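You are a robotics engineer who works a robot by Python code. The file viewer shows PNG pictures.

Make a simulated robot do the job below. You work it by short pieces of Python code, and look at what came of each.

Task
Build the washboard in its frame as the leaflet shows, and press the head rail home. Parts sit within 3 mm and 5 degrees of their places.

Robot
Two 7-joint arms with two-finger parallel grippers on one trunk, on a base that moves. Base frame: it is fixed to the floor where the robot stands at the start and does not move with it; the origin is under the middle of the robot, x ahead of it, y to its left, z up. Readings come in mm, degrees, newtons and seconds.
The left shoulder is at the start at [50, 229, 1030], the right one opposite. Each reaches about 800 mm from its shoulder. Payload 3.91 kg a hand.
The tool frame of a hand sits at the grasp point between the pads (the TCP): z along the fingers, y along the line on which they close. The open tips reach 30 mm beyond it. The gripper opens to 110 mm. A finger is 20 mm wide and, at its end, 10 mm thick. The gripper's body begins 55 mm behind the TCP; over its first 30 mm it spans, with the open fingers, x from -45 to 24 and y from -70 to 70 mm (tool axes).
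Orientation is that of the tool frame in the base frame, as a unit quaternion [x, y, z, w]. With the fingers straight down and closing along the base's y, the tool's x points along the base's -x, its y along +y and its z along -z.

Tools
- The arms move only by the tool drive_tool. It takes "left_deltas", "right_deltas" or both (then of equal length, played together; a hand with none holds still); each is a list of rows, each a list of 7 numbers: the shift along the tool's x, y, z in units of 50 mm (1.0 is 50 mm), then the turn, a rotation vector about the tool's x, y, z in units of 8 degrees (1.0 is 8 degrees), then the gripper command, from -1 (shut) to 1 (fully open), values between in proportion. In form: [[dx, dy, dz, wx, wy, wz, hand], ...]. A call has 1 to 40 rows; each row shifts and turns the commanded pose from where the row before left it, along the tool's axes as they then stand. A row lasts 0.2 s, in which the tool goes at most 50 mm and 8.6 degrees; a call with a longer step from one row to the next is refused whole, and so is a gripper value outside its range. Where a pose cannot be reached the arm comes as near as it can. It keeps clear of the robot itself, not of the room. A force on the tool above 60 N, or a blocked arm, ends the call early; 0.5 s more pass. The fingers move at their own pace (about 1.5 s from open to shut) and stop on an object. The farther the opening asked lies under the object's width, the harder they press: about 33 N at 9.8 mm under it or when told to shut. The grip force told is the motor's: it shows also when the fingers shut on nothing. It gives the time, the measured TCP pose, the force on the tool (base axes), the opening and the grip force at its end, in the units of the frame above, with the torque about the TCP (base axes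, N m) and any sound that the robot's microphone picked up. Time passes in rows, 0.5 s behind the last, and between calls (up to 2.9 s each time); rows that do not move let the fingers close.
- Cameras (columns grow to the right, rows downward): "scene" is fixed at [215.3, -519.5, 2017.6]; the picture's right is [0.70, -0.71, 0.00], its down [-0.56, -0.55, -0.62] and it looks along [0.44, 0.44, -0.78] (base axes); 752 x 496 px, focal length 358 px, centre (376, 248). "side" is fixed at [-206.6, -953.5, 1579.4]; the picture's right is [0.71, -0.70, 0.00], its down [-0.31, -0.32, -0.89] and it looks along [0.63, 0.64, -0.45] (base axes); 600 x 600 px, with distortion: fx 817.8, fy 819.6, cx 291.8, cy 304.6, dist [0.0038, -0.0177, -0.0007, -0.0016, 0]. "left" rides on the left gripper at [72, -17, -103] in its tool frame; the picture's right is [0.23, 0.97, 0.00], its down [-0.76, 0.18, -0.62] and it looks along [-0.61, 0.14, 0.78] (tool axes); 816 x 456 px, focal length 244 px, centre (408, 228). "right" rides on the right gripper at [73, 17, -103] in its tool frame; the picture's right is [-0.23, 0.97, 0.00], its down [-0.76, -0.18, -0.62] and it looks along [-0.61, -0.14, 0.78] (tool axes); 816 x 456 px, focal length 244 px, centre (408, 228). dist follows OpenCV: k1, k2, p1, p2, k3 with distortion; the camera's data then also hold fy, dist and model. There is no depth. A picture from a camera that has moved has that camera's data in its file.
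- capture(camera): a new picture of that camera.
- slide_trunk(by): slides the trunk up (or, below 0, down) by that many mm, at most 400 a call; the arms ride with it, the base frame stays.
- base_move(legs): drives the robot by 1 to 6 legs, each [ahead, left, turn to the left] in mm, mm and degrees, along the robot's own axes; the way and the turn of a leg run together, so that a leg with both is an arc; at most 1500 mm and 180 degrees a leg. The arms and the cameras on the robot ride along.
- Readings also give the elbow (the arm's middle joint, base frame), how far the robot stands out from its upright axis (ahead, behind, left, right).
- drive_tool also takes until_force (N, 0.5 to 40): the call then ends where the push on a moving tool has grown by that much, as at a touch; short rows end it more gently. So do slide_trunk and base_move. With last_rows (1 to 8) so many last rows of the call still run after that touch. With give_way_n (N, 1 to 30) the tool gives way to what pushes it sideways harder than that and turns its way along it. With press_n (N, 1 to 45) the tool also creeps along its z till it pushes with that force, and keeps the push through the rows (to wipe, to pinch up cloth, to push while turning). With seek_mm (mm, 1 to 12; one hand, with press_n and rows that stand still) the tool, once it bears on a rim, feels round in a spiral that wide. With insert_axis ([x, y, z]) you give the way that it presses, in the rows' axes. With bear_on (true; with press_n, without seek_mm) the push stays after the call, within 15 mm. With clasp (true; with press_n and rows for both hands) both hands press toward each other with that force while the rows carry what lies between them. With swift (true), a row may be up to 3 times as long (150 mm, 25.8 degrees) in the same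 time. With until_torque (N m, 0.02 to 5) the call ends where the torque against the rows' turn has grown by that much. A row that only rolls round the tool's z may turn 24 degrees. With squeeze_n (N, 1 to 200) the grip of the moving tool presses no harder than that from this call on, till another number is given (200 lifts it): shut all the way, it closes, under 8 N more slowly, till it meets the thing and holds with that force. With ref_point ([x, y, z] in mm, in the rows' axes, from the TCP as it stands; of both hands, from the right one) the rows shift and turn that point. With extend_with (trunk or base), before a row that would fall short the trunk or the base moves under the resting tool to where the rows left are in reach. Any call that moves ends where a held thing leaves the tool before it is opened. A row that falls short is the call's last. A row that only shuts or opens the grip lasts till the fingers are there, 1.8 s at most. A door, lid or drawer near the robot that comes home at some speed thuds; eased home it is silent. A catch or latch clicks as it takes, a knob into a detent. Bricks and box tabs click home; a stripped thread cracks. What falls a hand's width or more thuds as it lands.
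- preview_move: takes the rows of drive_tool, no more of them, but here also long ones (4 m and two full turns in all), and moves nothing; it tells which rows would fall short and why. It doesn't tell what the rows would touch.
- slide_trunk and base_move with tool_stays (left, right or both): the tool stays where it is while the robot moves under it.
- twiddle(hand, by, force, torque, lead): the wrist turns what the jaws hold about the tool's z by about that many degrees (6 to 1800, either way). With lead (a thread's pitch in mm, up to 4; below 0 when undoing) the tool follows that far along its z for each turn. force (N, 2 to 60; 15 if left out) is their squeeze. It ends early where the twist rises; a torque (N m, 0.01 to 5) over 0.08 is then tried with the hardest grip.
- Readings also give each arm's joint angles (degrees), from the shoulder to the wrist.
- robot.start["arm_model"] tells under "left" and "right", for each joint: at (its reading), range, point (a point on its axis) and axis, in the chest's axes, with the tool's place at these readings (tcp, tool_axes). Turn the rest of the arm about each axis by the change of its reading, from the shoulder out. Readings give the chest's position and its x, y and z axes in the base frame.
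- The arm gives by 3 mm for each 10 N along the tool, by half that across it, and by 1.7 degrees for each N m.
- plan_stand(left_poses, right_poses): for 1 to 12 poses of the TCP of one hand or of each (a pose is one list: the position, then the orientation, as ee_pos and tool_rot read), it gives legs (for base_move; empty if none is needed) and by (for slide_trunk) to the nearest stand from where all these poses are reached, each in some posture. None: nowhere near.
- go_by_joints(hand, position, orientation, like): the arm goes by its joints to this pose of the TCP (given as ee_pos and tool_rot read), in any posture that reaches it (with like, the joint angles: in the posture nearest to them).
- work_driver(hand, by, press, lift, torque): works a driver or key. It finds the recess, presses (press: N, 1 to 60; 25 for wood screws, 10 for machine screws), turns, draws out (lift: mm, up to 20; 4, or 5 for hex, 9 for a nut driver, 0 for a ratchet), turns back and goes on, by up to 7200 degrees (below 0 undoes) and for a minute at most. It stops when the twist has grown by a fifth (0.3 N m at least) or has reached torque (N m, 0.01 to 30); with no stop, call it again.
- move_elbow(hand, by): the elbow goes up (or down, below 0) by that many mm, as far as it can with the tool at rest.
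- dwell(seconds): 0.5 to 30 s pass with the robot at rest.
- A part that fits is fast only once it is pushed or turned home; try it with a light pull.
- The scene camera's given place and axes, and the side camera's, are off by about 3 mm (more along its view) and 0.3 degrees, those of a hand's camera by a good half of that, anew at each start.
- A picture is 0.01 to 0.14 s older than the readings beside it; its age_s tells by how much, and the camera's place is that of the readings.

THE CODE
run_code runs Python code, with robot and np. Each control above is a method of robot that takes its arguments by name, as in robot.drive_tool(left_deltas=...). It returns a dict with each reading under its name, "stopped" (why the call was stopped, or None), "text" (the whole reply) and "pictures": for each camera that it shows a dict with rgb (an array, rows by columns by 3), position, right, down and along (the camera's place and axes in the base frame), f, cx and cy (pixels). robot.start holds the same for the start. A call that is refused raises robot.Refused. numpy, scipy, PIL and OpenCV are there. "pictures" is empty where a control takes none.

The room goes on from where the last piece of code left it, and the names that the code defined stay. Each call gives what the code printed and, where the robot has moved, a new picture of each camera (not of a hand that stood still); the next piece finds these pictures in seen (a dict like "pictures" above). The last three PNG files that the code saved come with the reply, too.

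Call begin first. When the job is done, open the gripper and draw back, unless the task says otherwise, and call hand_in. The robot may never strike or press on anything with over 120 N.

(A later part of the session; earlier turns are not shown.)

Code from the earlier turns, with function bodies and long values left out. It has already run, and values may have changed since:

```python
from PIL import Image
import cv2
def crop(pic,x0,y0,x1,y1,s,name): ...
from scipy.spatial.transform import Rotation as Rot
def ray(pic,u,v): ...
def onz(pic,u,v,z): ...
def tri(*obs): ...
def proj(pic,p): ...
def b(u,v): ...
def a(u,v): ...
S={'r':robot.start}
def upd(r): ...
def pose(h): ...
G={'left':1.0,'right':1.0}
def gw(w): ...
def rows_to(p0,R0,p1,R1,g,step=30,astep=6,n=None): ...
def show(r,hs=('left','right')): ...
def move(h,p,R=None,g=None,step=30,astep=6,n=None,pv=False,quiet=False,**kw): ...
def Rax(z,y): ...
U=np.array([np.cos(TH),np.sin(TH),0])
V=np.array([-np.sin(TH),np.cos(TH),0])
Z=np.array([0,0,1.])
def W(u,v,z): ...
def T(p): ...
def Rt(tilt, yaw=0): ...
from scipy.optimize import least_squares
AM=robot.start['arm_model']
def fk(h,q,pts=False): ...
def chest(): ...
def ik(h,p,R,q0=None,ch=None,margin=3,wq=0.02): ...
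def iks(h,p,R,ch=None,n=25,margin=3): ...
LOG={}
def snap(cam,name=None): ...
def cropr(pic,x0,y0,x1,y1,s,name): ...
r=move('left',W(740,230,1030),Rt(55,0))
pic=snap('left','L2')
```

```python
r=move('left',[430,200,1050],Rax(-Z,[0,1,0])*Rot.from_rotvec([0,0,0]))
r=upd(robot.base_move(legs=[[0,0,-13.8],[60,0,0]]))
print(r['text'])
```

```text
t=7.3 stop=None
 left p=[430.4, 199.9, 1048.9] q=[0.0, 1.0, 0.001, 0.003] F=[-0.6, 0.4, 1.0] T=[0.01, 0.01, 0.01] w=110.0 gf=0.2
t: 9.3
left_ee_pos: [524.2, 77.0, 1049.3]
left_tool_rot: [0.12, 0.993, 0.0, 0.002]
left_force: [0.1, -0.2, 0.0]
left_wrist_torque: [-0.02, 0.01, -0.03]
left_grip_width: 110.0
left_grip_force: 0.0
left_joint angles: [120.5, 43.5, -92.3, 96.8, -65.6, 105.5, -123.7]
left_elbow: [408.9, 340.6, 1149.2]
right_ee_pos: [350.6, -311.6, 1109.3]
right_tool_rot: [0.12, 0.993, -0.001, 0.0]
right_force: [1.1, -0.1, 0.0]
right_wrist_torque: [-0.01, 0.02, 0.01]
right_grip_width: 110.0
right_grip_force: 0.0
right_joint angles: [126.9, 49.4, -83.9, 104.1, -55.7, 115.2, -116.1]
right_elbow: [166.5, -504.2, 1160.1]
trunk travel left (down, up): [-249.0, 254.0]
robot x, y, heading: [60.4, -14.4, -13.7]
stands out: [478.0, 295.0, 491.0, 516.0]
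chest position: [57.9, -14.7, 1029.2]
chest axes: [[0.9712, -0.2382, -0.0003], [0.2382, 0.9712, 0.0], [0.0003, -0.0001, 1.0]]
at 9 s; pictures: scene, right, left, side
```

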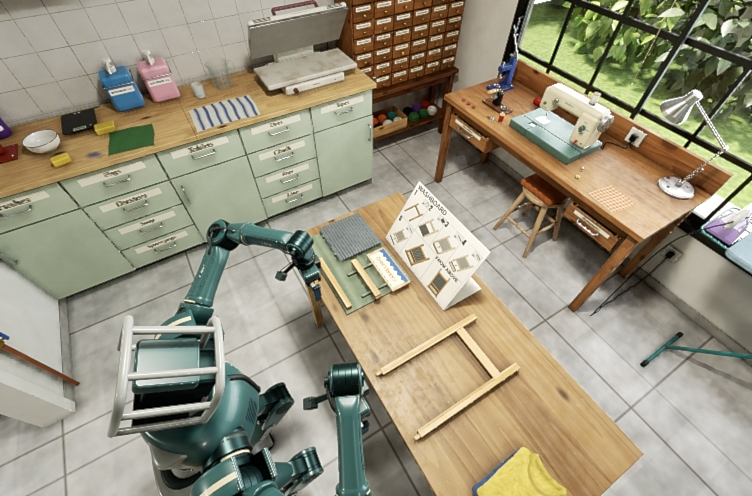

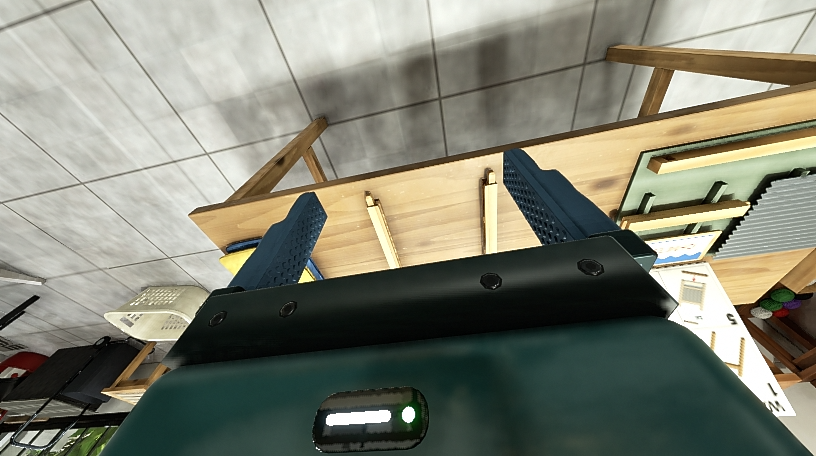

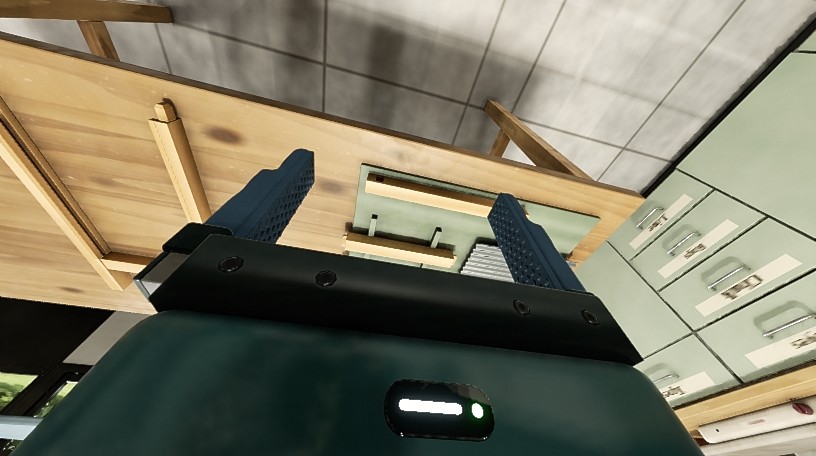

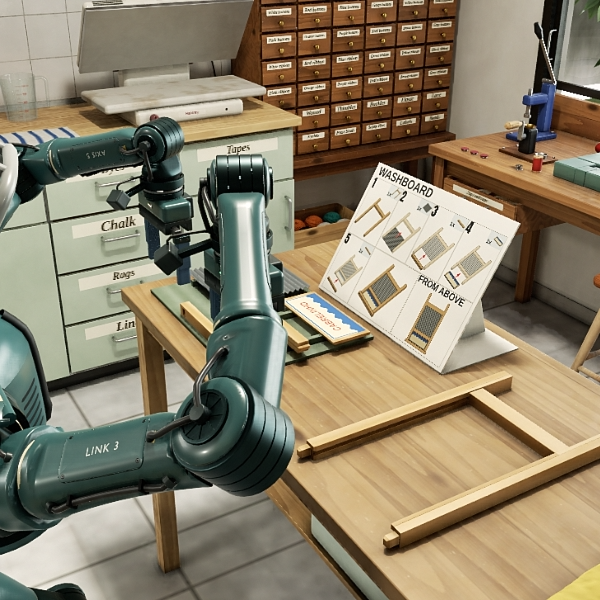

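```python
r=move('right',W(600,-219,930),Rt(10))
snap('right','R1')
r=move('right',W(620,-300,900),Rt(25),pv=True)
crop(LOG['R1'],100,0,716,290,2.4,'a.png')
print(S['r']['right_joint angles'])
```

```text
t=11.7 stop=None
 right p=[527.8, -357.4, 930.5] q=[0.123, 0.989, -0.009, 0.087] F=[0.4, 1.0, 0.0] T=[0.03, -0.02, -0.01] w=110.0 gf=0.1
every row is in reach
[108.8, 42.1, -101.7, 89.0, -83.3, 84.3, -133.7]
at 12 s; pictures: scene, right, side, a.png
```

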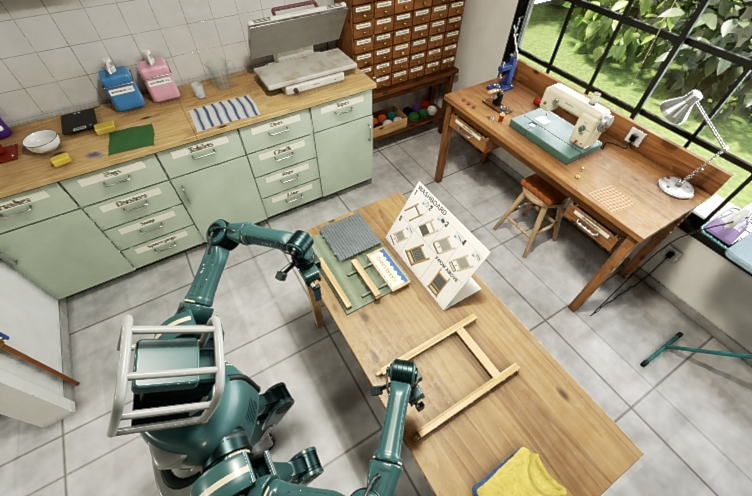

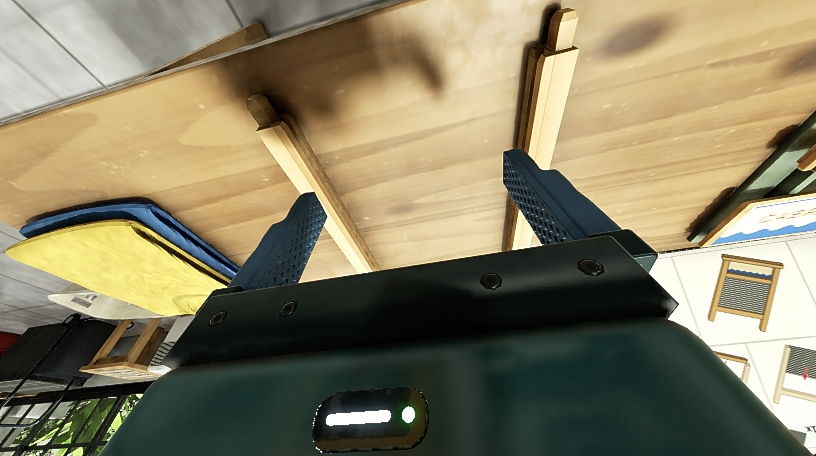

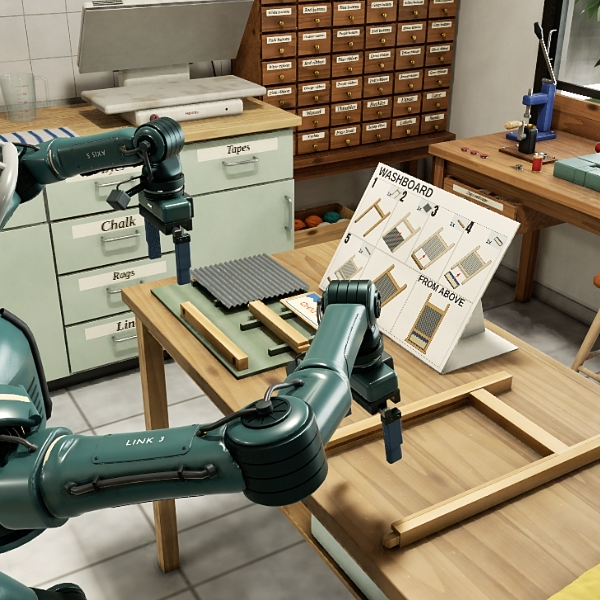

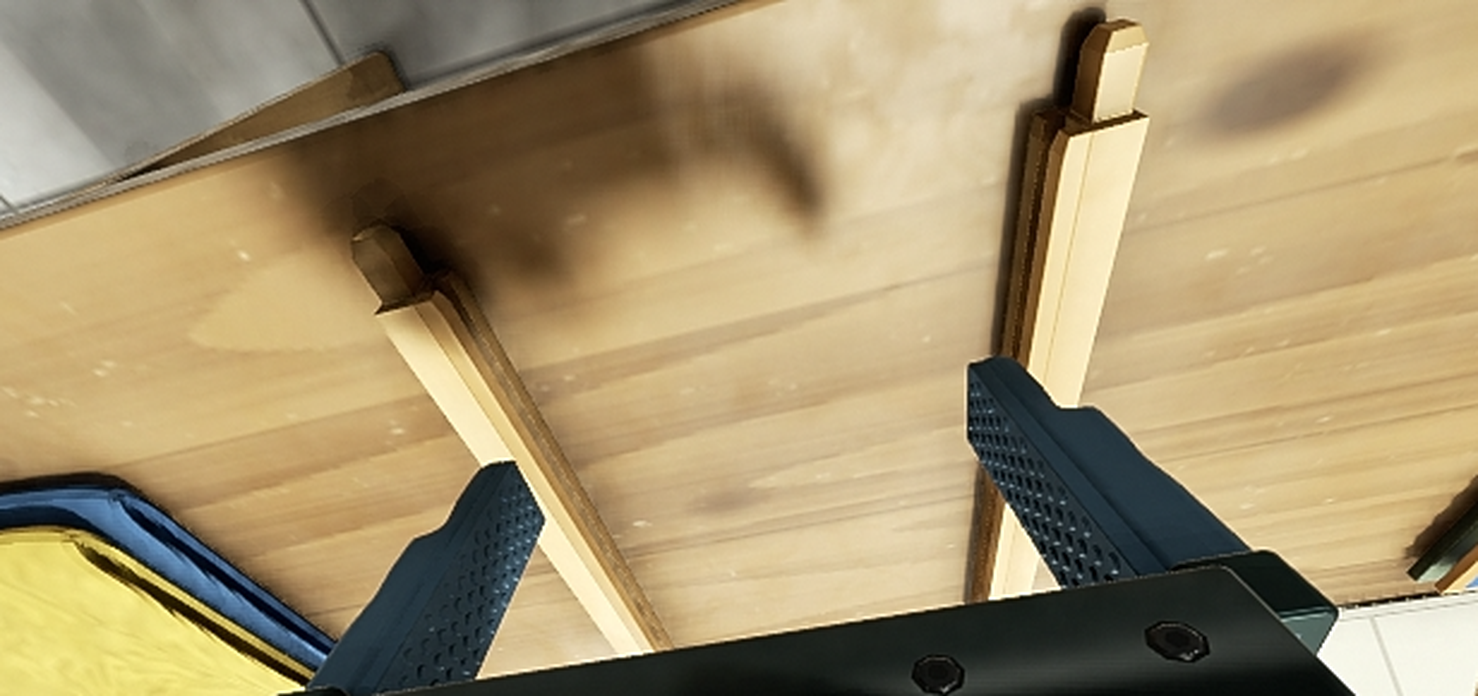

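```python
r=move('right',W(620,-150,900),Rt(52))
snap('right','R2')
r=move('right',W(625,-150,865),Rt(52),step=15)
snap('right','R3')
cropr(LOG['R3'],300,0,716,260,3.5,'a.png')
print(S['r']['right_joint angles'],S['r']['right_elbow'])
```

```text
t=13.6 stop=None
 right p=[565.9, -295.6, 898.7] q=[0.109, 0.891, -0.054, 0.437] F=[0.0, 0.0, 0.0] T=[0.0, -0.03, -0.01] w=110.0 gf=0.0
t=14.7 stop=None
 right p=[570.3, -296.3, 865.3] q=[0.109, 0.893, -0.052, 0.434] F=[-0.3, 0.2, -0.4] T=[0.0, 0.0, 0.03] w=110.0 gf=0.1
[97.9, 41.0, -108.5, 111.7, -143.5, 65.1, -90.5] [245.1, -492.2, 1057.4]
at 15 s; pictures: scene, right, side, a.png
```

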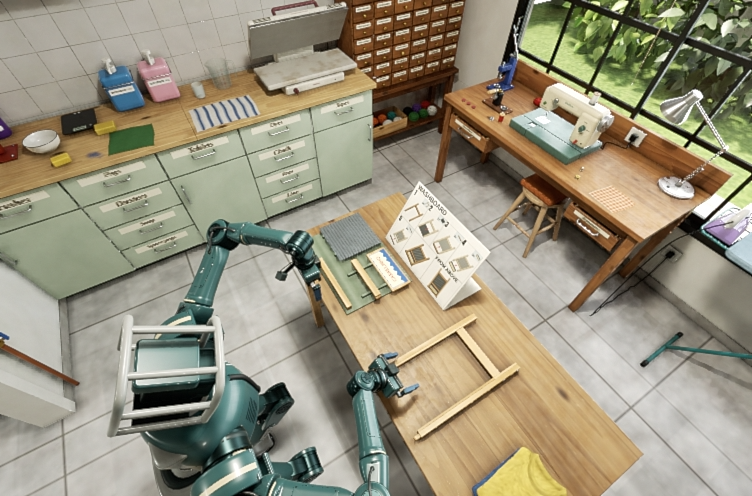

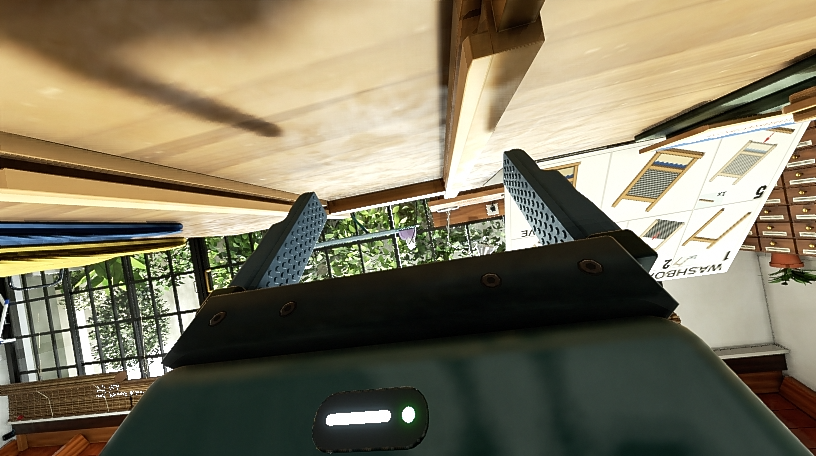

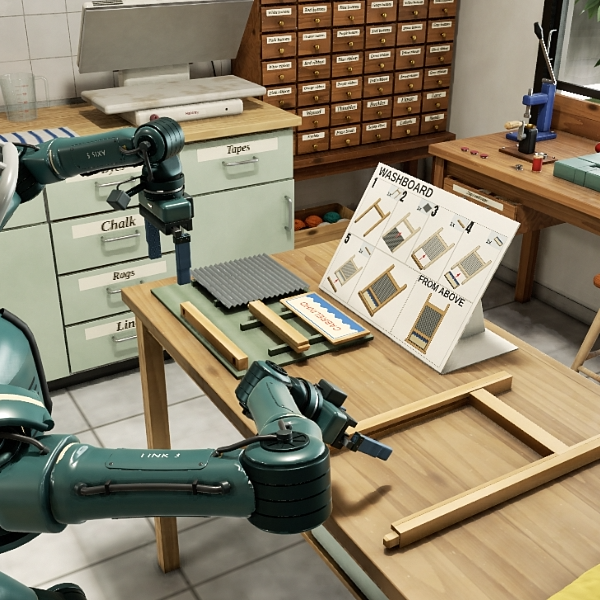

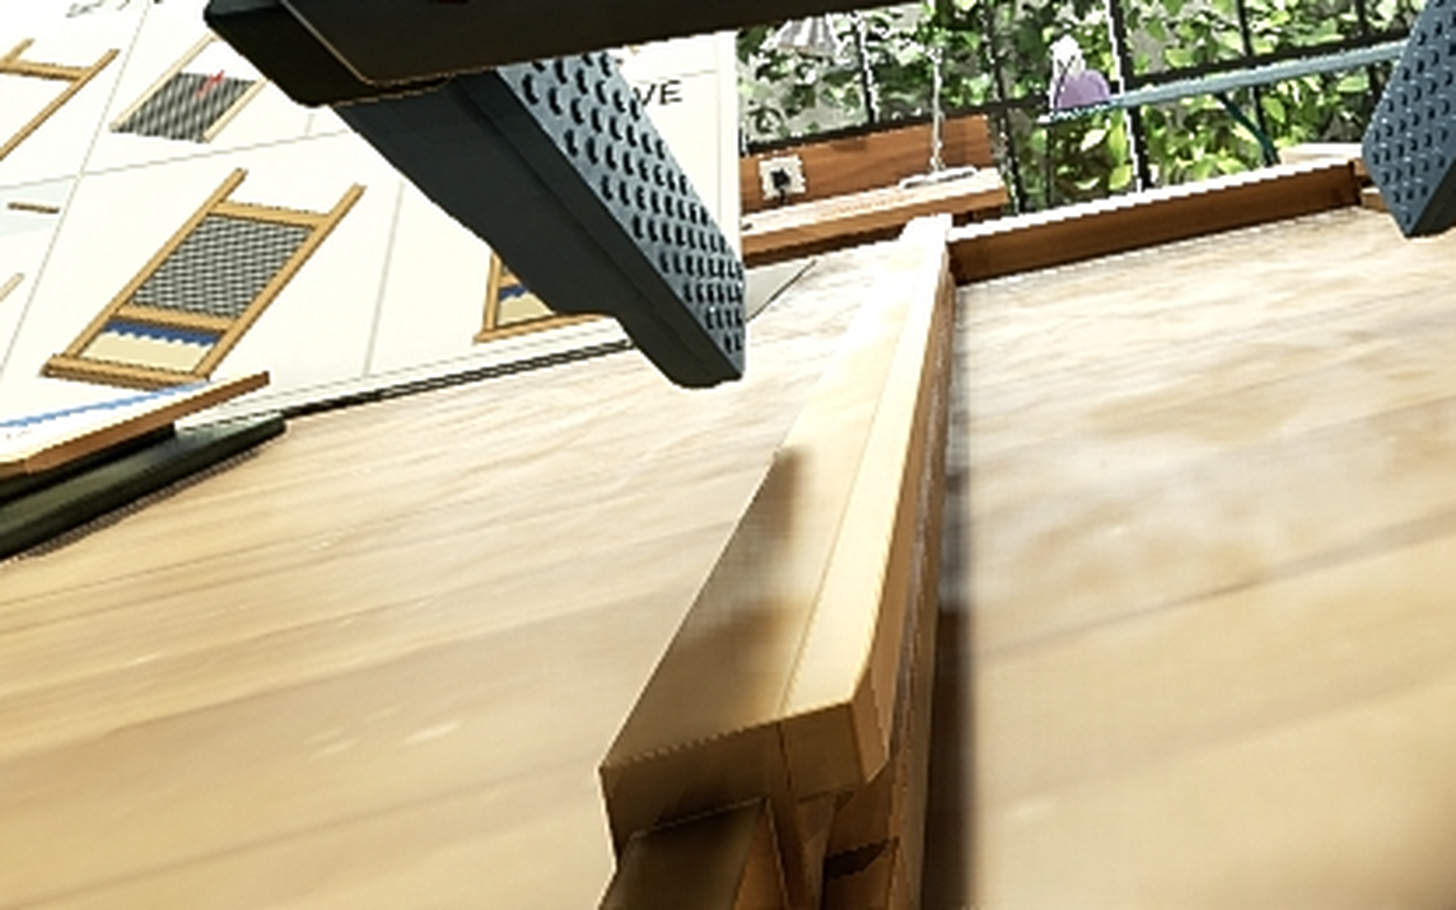

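```python
r=move('right',W(595,-160,865),Rt(55),step=15)
snap('right','R4')
r=move('right',W(590,-160,868),Rt(66),step=15)
snap('right','R5')
r=move('right',W(590,-230,868),Rt(66),step=20)
snap('right','R6')
r=move('right',W(590,-305,868),Rt(66),step=20)
snap('right','R7')
cropr(LOG['R4'],400,0,600,130,7,'a.png')
cropr(LOG['R5'],400,0,600,130,7,'b.png')
cropr(LOG['R7'],260,0,460,130,7,'c.png')
print(S['r']['right_joint angles'],S['r']['right_elbow'])
```

```text
t=15.7 stop=None
 right p=[536.9, -299.4, 866.2] q=[0.106, 0.881, -0.055, 0.458] F=[-1.2, -0.3, -0.3] T=[-0.02, -0.01, -0.02] w=110.0 gf=0.1
t=17.0 stop=None
 right p=[534.5, -298.6, 867.5] q=[0.102, 0.832, -0.066, 0.541] F=[0.4, 0.3, -0.4] T=[0.0, -0.02, -0.01] w=110.0 gf=0.0
t=17.8 stop=None
 right p=[531.6, -313.7, 868.5] q=[0.105, 0.836, -0.069, 0.535] F=[0.3, 0.1, -0.4] T=[0.01, -0.02, -0.05] w=110.0 gf=0.0
t=18.2 stop=None
 right p=[529.2, -321.0, 870.1] q=[0.108, 0.836, -0.075, 0.532] F=[-0.4, 0.3, 0.4] T=[0.02, 0.0, -0.02] w=110.0 gf=0.1
[123.1, 31.4, -147.0, 124.0, -163.9, 63.5, -50.2] [242.8, -452.9, 1164.6]
at 18 s; pictures: scene, right, side, a.png, b.png, c.png
```

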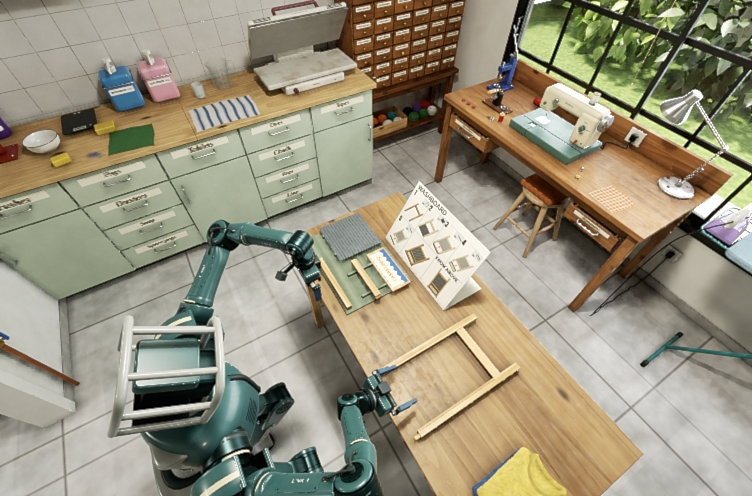

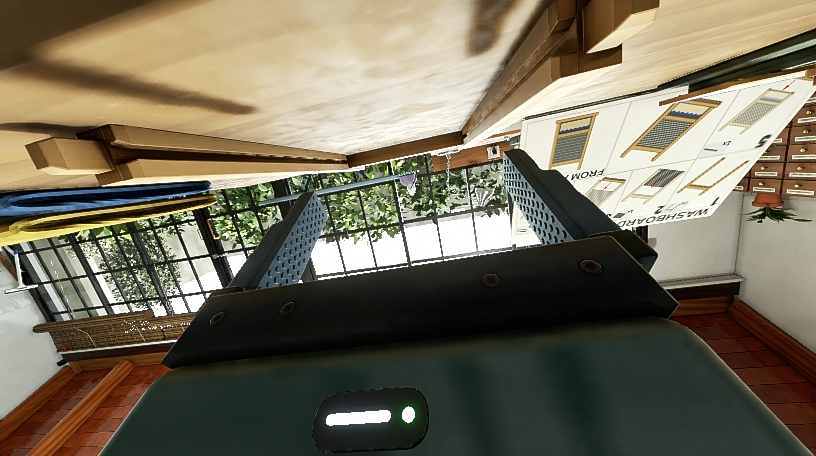

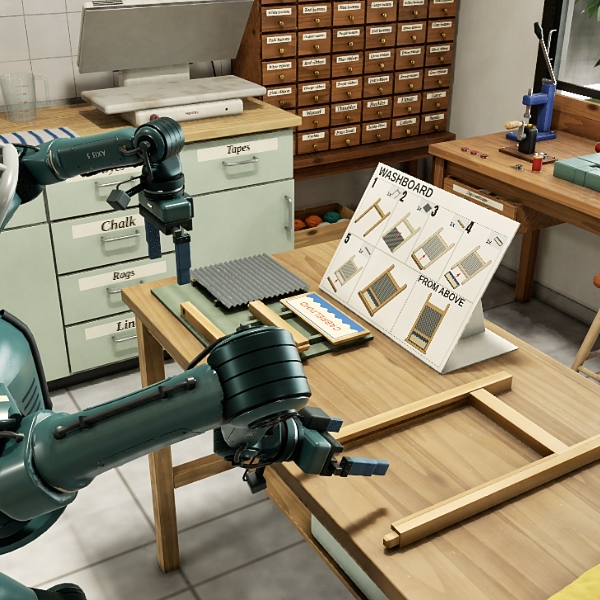

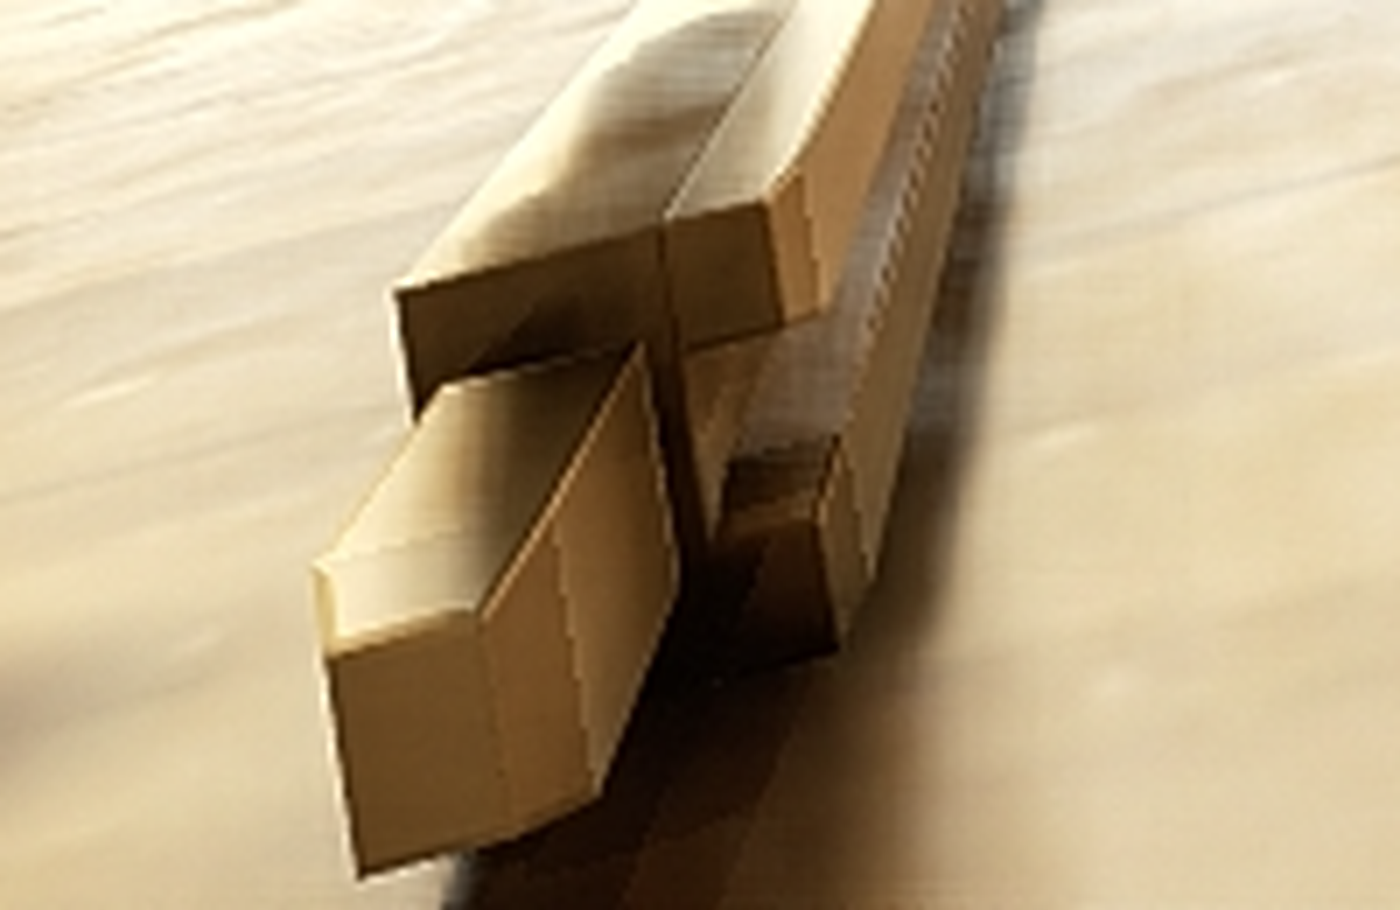

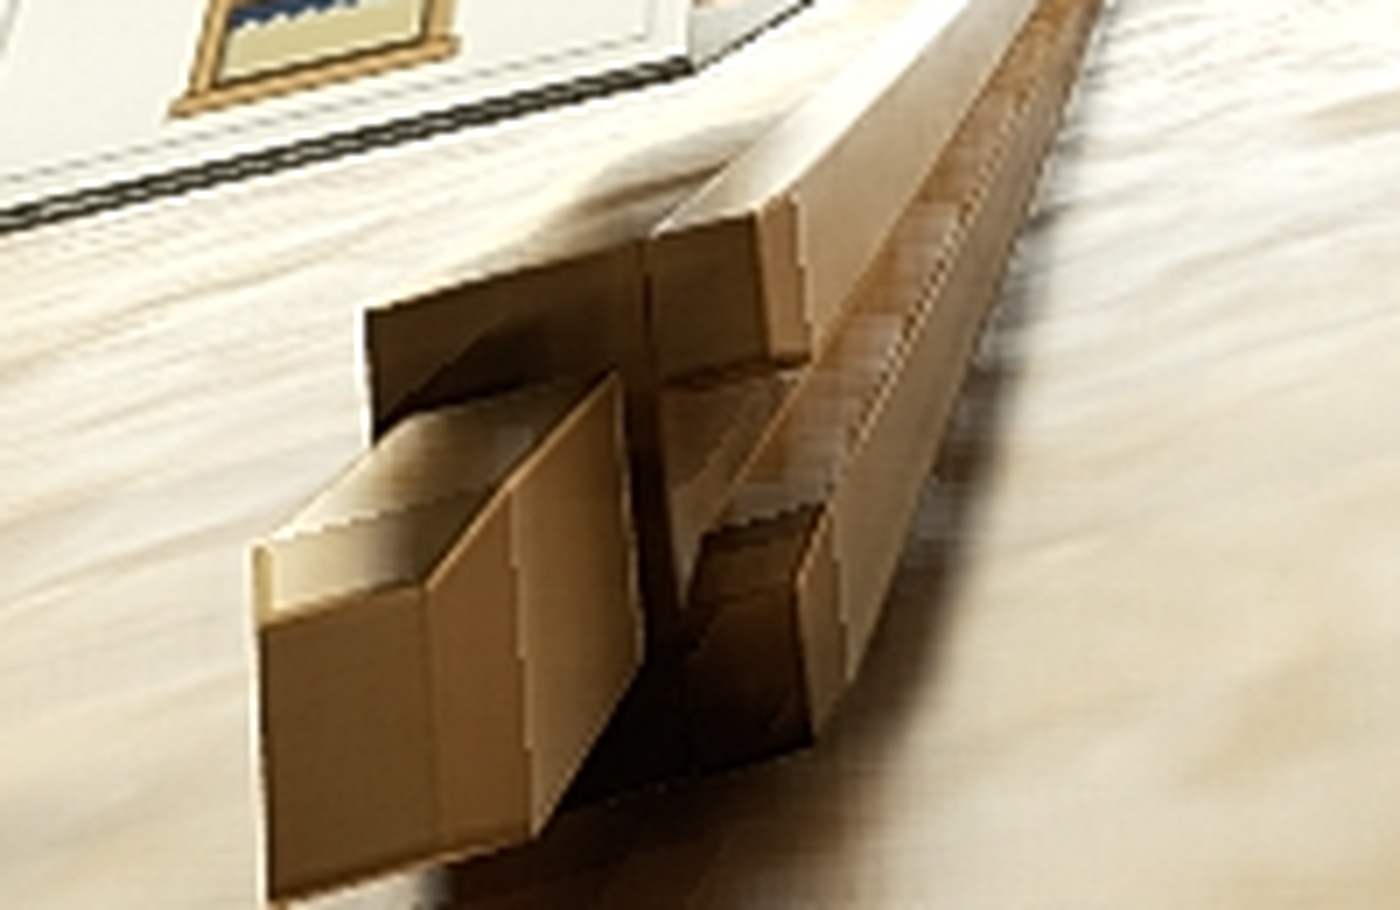

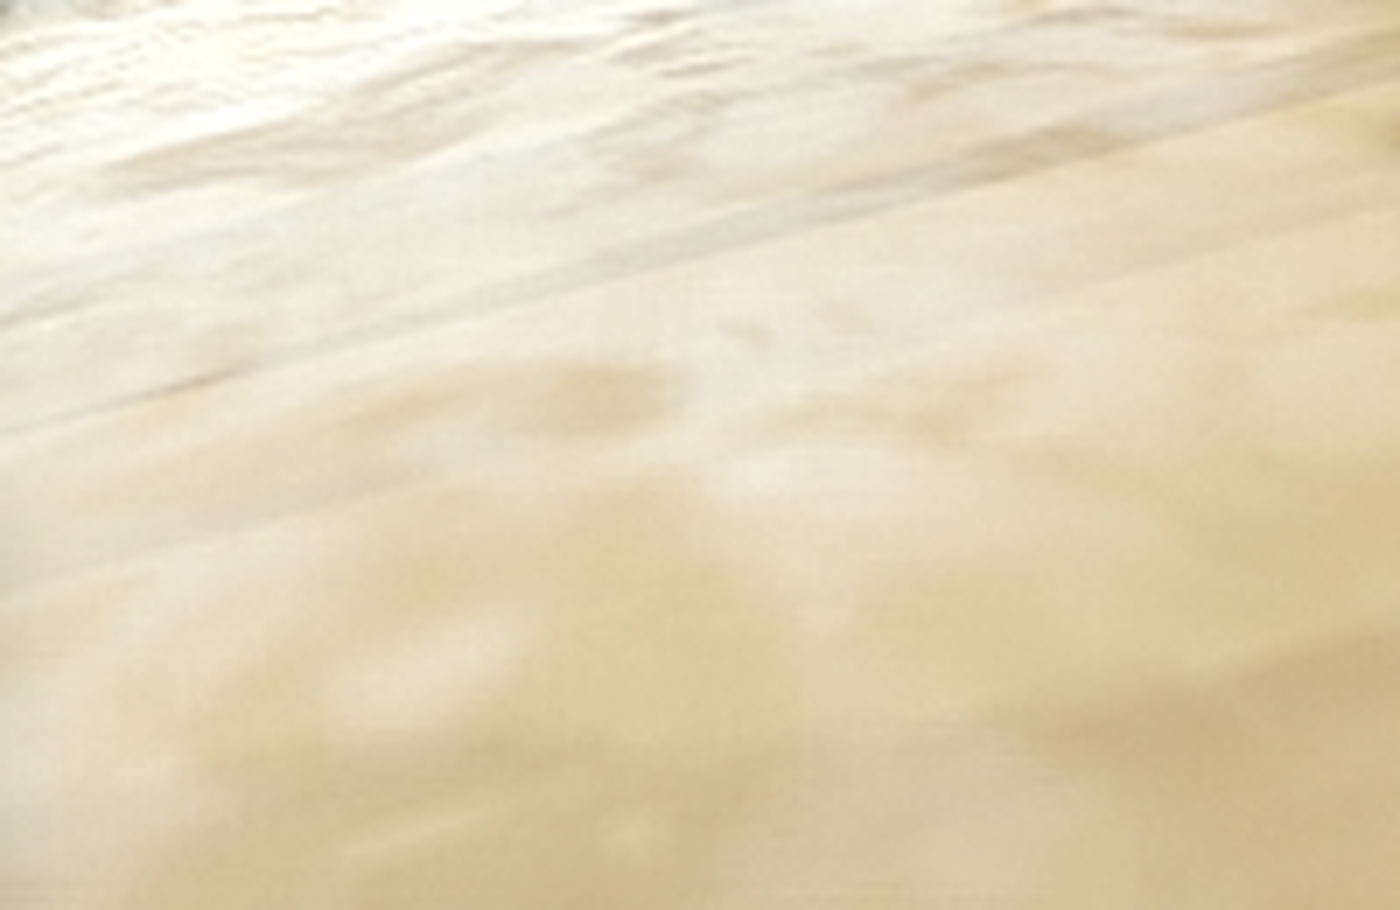

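```python
def cr(name,x1,y1,s): return lambda X,Y:(LOG[name],x1-X/s,y1-Y/s)
def cn(name,x0,y0,s): return lambda X,Y:(LOG[name],x0+X/s,y0+Y/s)
r4=cr('R4',600,130,7);r5=cr('R5',600,130,7);r3=cr('R3',716,260,3.5);r1=cn('R1',100,0,2.4)
def tt(n,*o):
    p,e=tri(*o);print(n,T(p),e);return T(p)
tt('outer',r4(395,290),r5(365,310),r3(600,770),r1(1148,115))
tt('seam',r4(665,218),r5(648,237),r3(780,720),r1(1087,130))
tt('inner',r4(765,200),r5(755,212),r3(850,700),r1(1068,135))
def onu(pic,x,y,u):
    o,d=ray(pic,x,y); return T(o+d*(u-o@U)/(d@U))
def onv(pic,x,y,v):
    o,d=ray(pic,x,y); return T(o+d*(v-o@V)/(d@V))
cropr(LOG['R7'],0,100,200,200,7,'a.png')
cropr(LOG['R7'],480,0,680,130,7,'b.png')
crop(LOG['R1'],220,70,340,170,8,'c.png')
```

```text
outer [578.6 -91.7 825. ] [0.6, 0.1, 0.9, 0.3]
seam [ 578.3 -107.3  825.2] [0.5, 0.3, 1.1, 0.9]
inner [ 578.3 -113.1  825.1] [0.5, 0.2, 0.7, 0.3]
at 18 s; pictures: a.png, b.png, c.png
```

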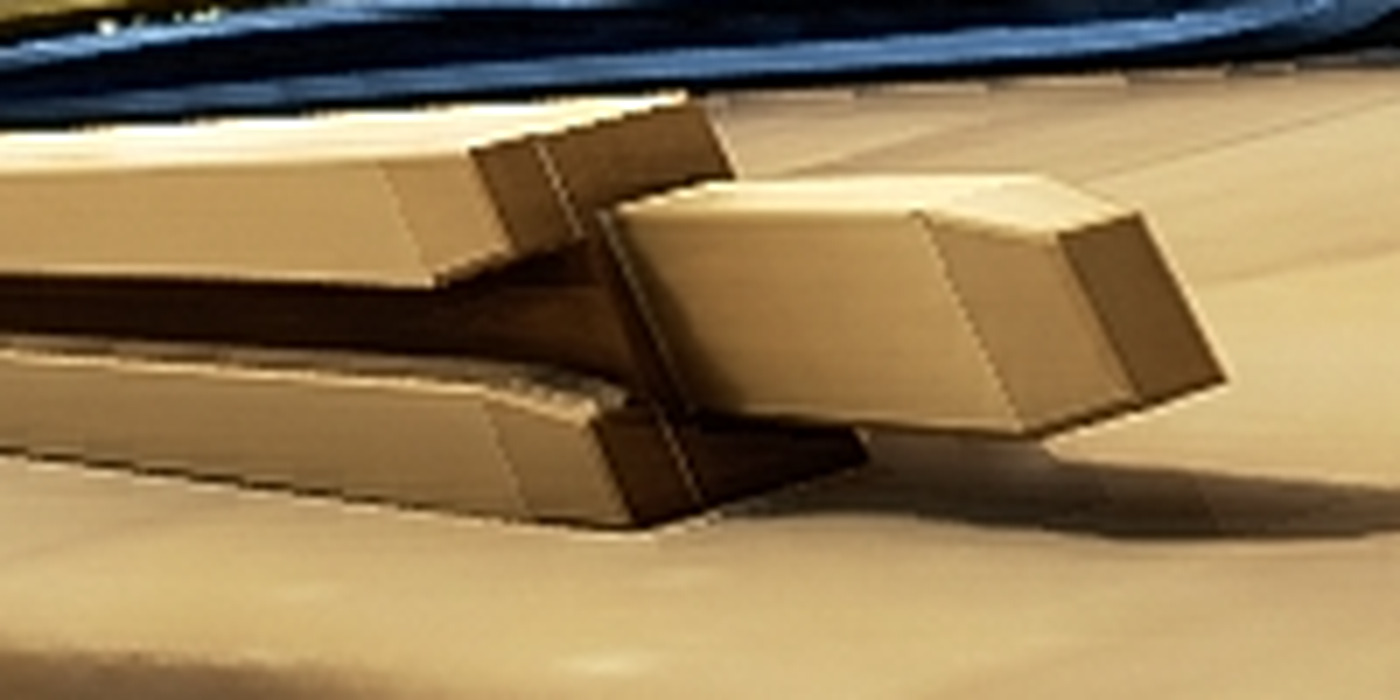

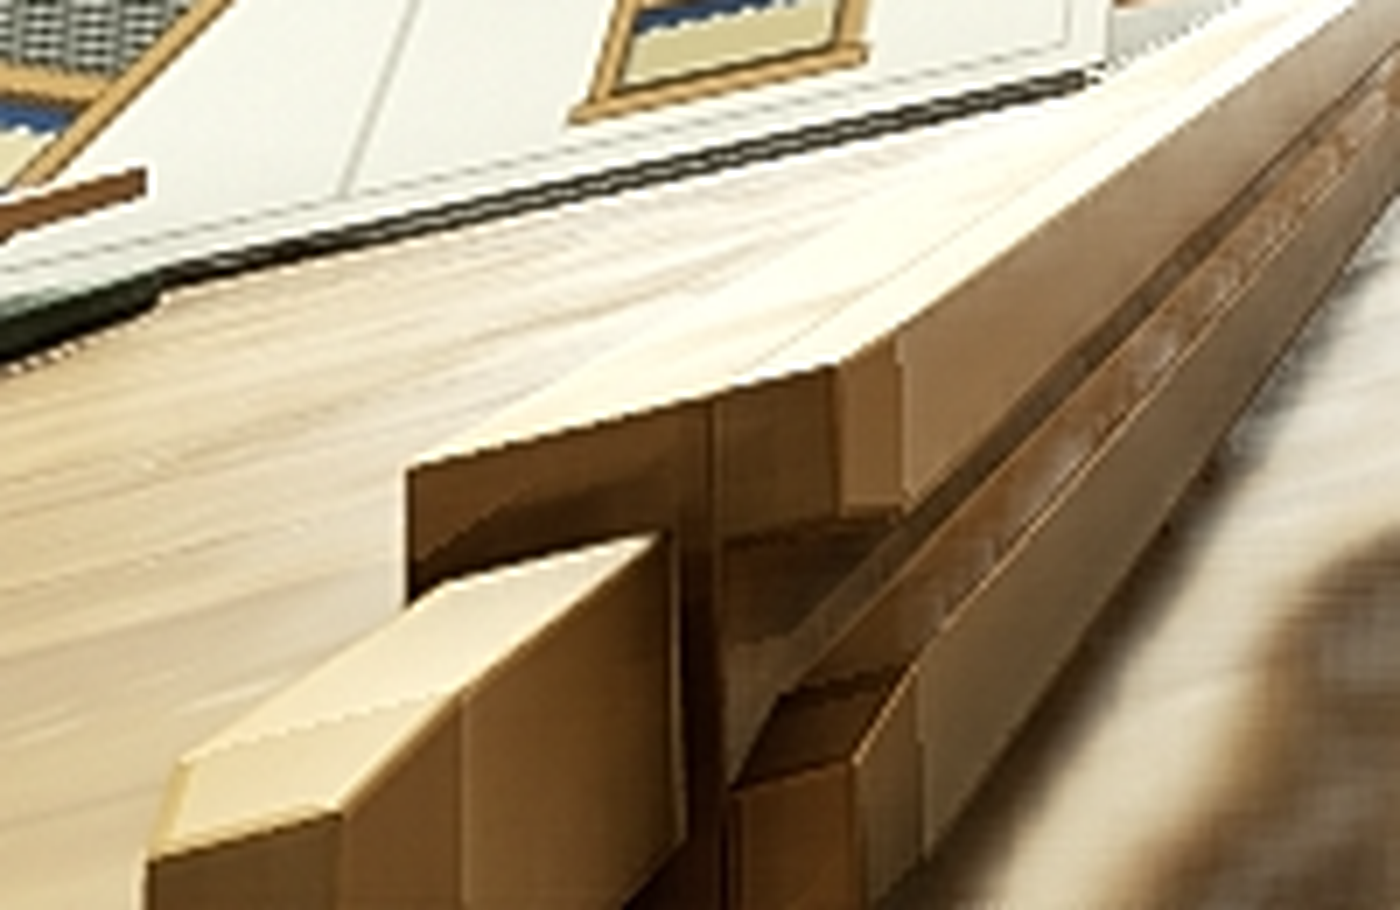

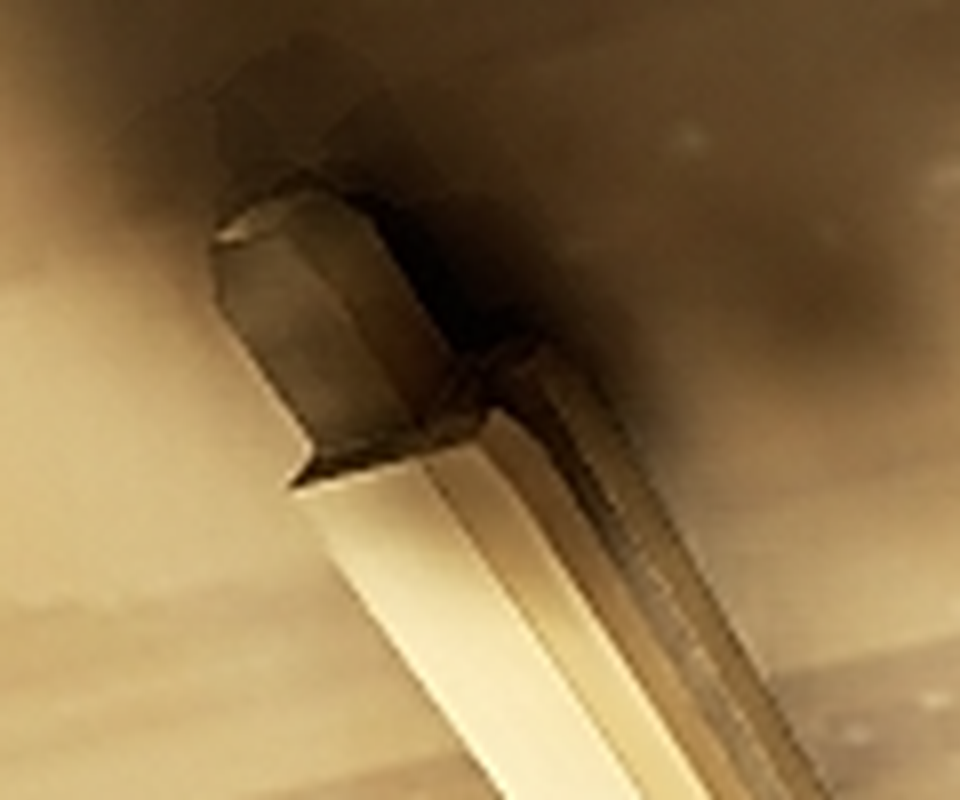

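```python
r7a=cr('R7',200,200,7);r7b=cr('R7',680,130,7);r1c=cn('R1',220,70,8)
tt('Router',r7a(690,92),r1c(290,490))
tt('Rseam',r7a(538,138),r1c(423,458))
tt('Rinner',r7a(472,152),r1c(478,440))
tt('outer',r4(395,290),r5(365,310),r3(600,770),r1(1148,115),r7b(408,468))
for n_,o in dict(top_in=r5(755,212),uplip=r5(773,362),lolip=r5(797,575),bot=r5(812,745),top_in4=r4(765,200),uplip4=r4(782,322),lolip4=r4(820,510),bot4=r4(838,650),top7=r7b(835,365),up7=r7b(840,515),lo7=r7b(855,762),seam7=r7b(712,402),seamlo7=r7b(733,792),tenon7=r7b(668,535),tenon7b=r7b(685,835),tenon7o=r7b(440,588),Rtop=r7a(472,152),Rup=r7a(515,252),Rlo=r7a(592,420),Rbot=r7a(640,530)).items():
    print(n_,onu(*o,578.3))
tt('tipTL',r4(330,657),r5(262,630),r7b(147,862),r1(1135,27))
tt('tipTR',r4(478,612),r5(425,585),r7b(340,812),r1(1110,32))
for n_,o in dict(a=r4(330,657),b=r4(478,612),c=r4(357,880),d=r4(505,835),e=r7a(1058,235),f=r7a(1140,213),g=r7a(1226,378),h=r7a(1140,402)).items(): print(n_,onu(*o,552.5))
for n_,o in dict(a=r7a(380,162),b=r7a(437,285),c=r7a(487,398),d=r7a(530,515),e=r7a(5,275),f=r7a(5,352),g=r7a(5,170),h=r7a(5,455)).items(): print(n_,onv(*o,-310))
```

```text
Router [ 577.5 -336.1  823.3] [0.2, 0.2]
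Rseam [ 577.9 -321.7  822.7] [0.0, 0.0]
Rinner [ 577.6 -315.2  822.9] [0.0, 0.0]
outer [578.8 -91.5 824.7] [0.7, 0.1, 0.9, 0.3, 0.6]
top_in [ 578.3 -113.1  825. ]
uplip [ 578.3 -113.1  817.1]
lolip [ 578.3 -113.   806.4]
bot [ 578.3 -112.8  798.3]
top_in4 [ 578.3 -113.6  825.1]
uplip4 [ 578.3 -113.4  817.9]
lolip4 [ 578.3 -113.8  806.7]
bot4 [ 578.3 -113.5  798.5]
top7 [ 578.3 -112.5  824.2]
up7 [ 578.3 -112.4  816.9]
lo7 [ 578.3 -112.5  805.4]
seam7 [ 578.3 -106.3  823.9]
seamlo7 [ 578.3 -106.6  805.5]
tenon7 [ 578.3 -104.   818. ]
tenon7b [ 578.3 -104.3  804.2]
tenon7o [578.3 -93.1 818.2]
Rtop [ 578.3 -316.3  822.7]
Rup [ 578.3 -316.1  815.6]
Rlo [ 578.3 -316.3  803.8]
Rbot [ 578.3 -316.2  796.5]
tipTL [559.3 -95.5 816.2] [0.4, 0.3, 0.7, 0.7]
tipTR [ 559.  -102.3  816.4] [0.5, 0.2, 0.5, 0.3]
a [552.5 -99.4 820.1]
b [ 552.5 -105.6  820.3]
c [552.5 -99.1 810.6]
d [ 552.5 -105.3  810.7]
e [ 552.5 -316.3  816.7]
f [ 552.5 -322.7  816.6]
g [ 552.5 -322.6  807.3]
h [ 552.5 -316.   807.4]
a [ 579.6 -310.   823.3]
b [ 579.3 -310.   814.5]
c [ 579.3 -310.   806.6]
d [ 579.7 -310.   798.6]
e [ 612.4 -310.   814.5]
f [ 615.2 -310.   807.6]
g [ 608.5 -310.   823.9]
h [ 619.1 -310.   798.1]
at 18 s; pictures: none, as the robot has not moved
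```

```python
def move(h,p,R=None,g=None,step=30,astep=6,n=None,pv=False,quiet=False,chk=True,**kw):
    p0,R0=pose(h)
    if R is None:R=R0
    gg=G[h] if g is None else g
    rows=rows_to(p0,R0,p,R,gg,step,astep,n)
    if pv or chk:
        r=robot.preview_move(**{h+'_deltas':rows[:40]})
        if pv: print(r['text']); return r
        if 'every row is in reach' not in r['text']: raise RuntimeError(r['text'])
    G[h]=gg
    for i in range(0,len(rows),40):
        r=upd(robot.drive_tool(**{h+'_deltas':rows[i:i+40]},**kw))
        if r['stopped']:break
    if not quiet: st(h)
    return r
def st(*hs):
    r=S['r']
    for h in hs or ('left','right'):
        p,R=pose(h)
        M=np.stack([U,V,Z])@R.as_matrix()
        print('t=%.1f %s uvz=%s z=%s y=%s F=%s T=%s w=%s gf=%s stop=%s'%(r['t'],h,T(p),np.round(M[:,2],3).tolist(),np.round(M[:,1],3).tolist(),T(r[h+'_force']),np.round(T(r[h+'_wrist_torque']),2).tolist(),r[h+'_grip_width'],r[h+'_grip_force'],r['stopped']))
    for l in r['text'].split('\n'):
        if any(k in l.lower() for k in('sound','click','thud','heard','short')):print('  !!',l)
move('right',W(610,-170,920),Rt(50))
move('right',W(640,-214,1000),Rt(25))
snap('right','R8')
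print(S['r']['right_joint angles'],S['r']['right_elbow'])
cropr(LOG['R8'],200,0,620,290,3.4,'a.png')
```

```text
t=19.3 right uvz=[ 611.5 -170.2  920.9] z=[0.768, 0.006, -0.641] y=[-0.005, 1.0, 0.004] F=[ 0.4 -0.   0.6] T=[-0.01, 0.01, 0.0] w=110.0 gf=0.0 stop=None
t=20.6 right uvz=[ 638.7 -213.9  999.2] z=[0.414, -0.0, -0.91] y=[-0.0, 1.0, -0.0] F=[ 0.4 -0.6  1.1] T=[0.02, 0.0, 0.0] w=110.0 gf=0.2 stop=None
[127.6, 36.6, -120.6, 86.7, -77.5, 68.5, -134.9] [217.5, -465.9, 1180.4]
at 21 s; pictures: scene, right, side, a.png
```

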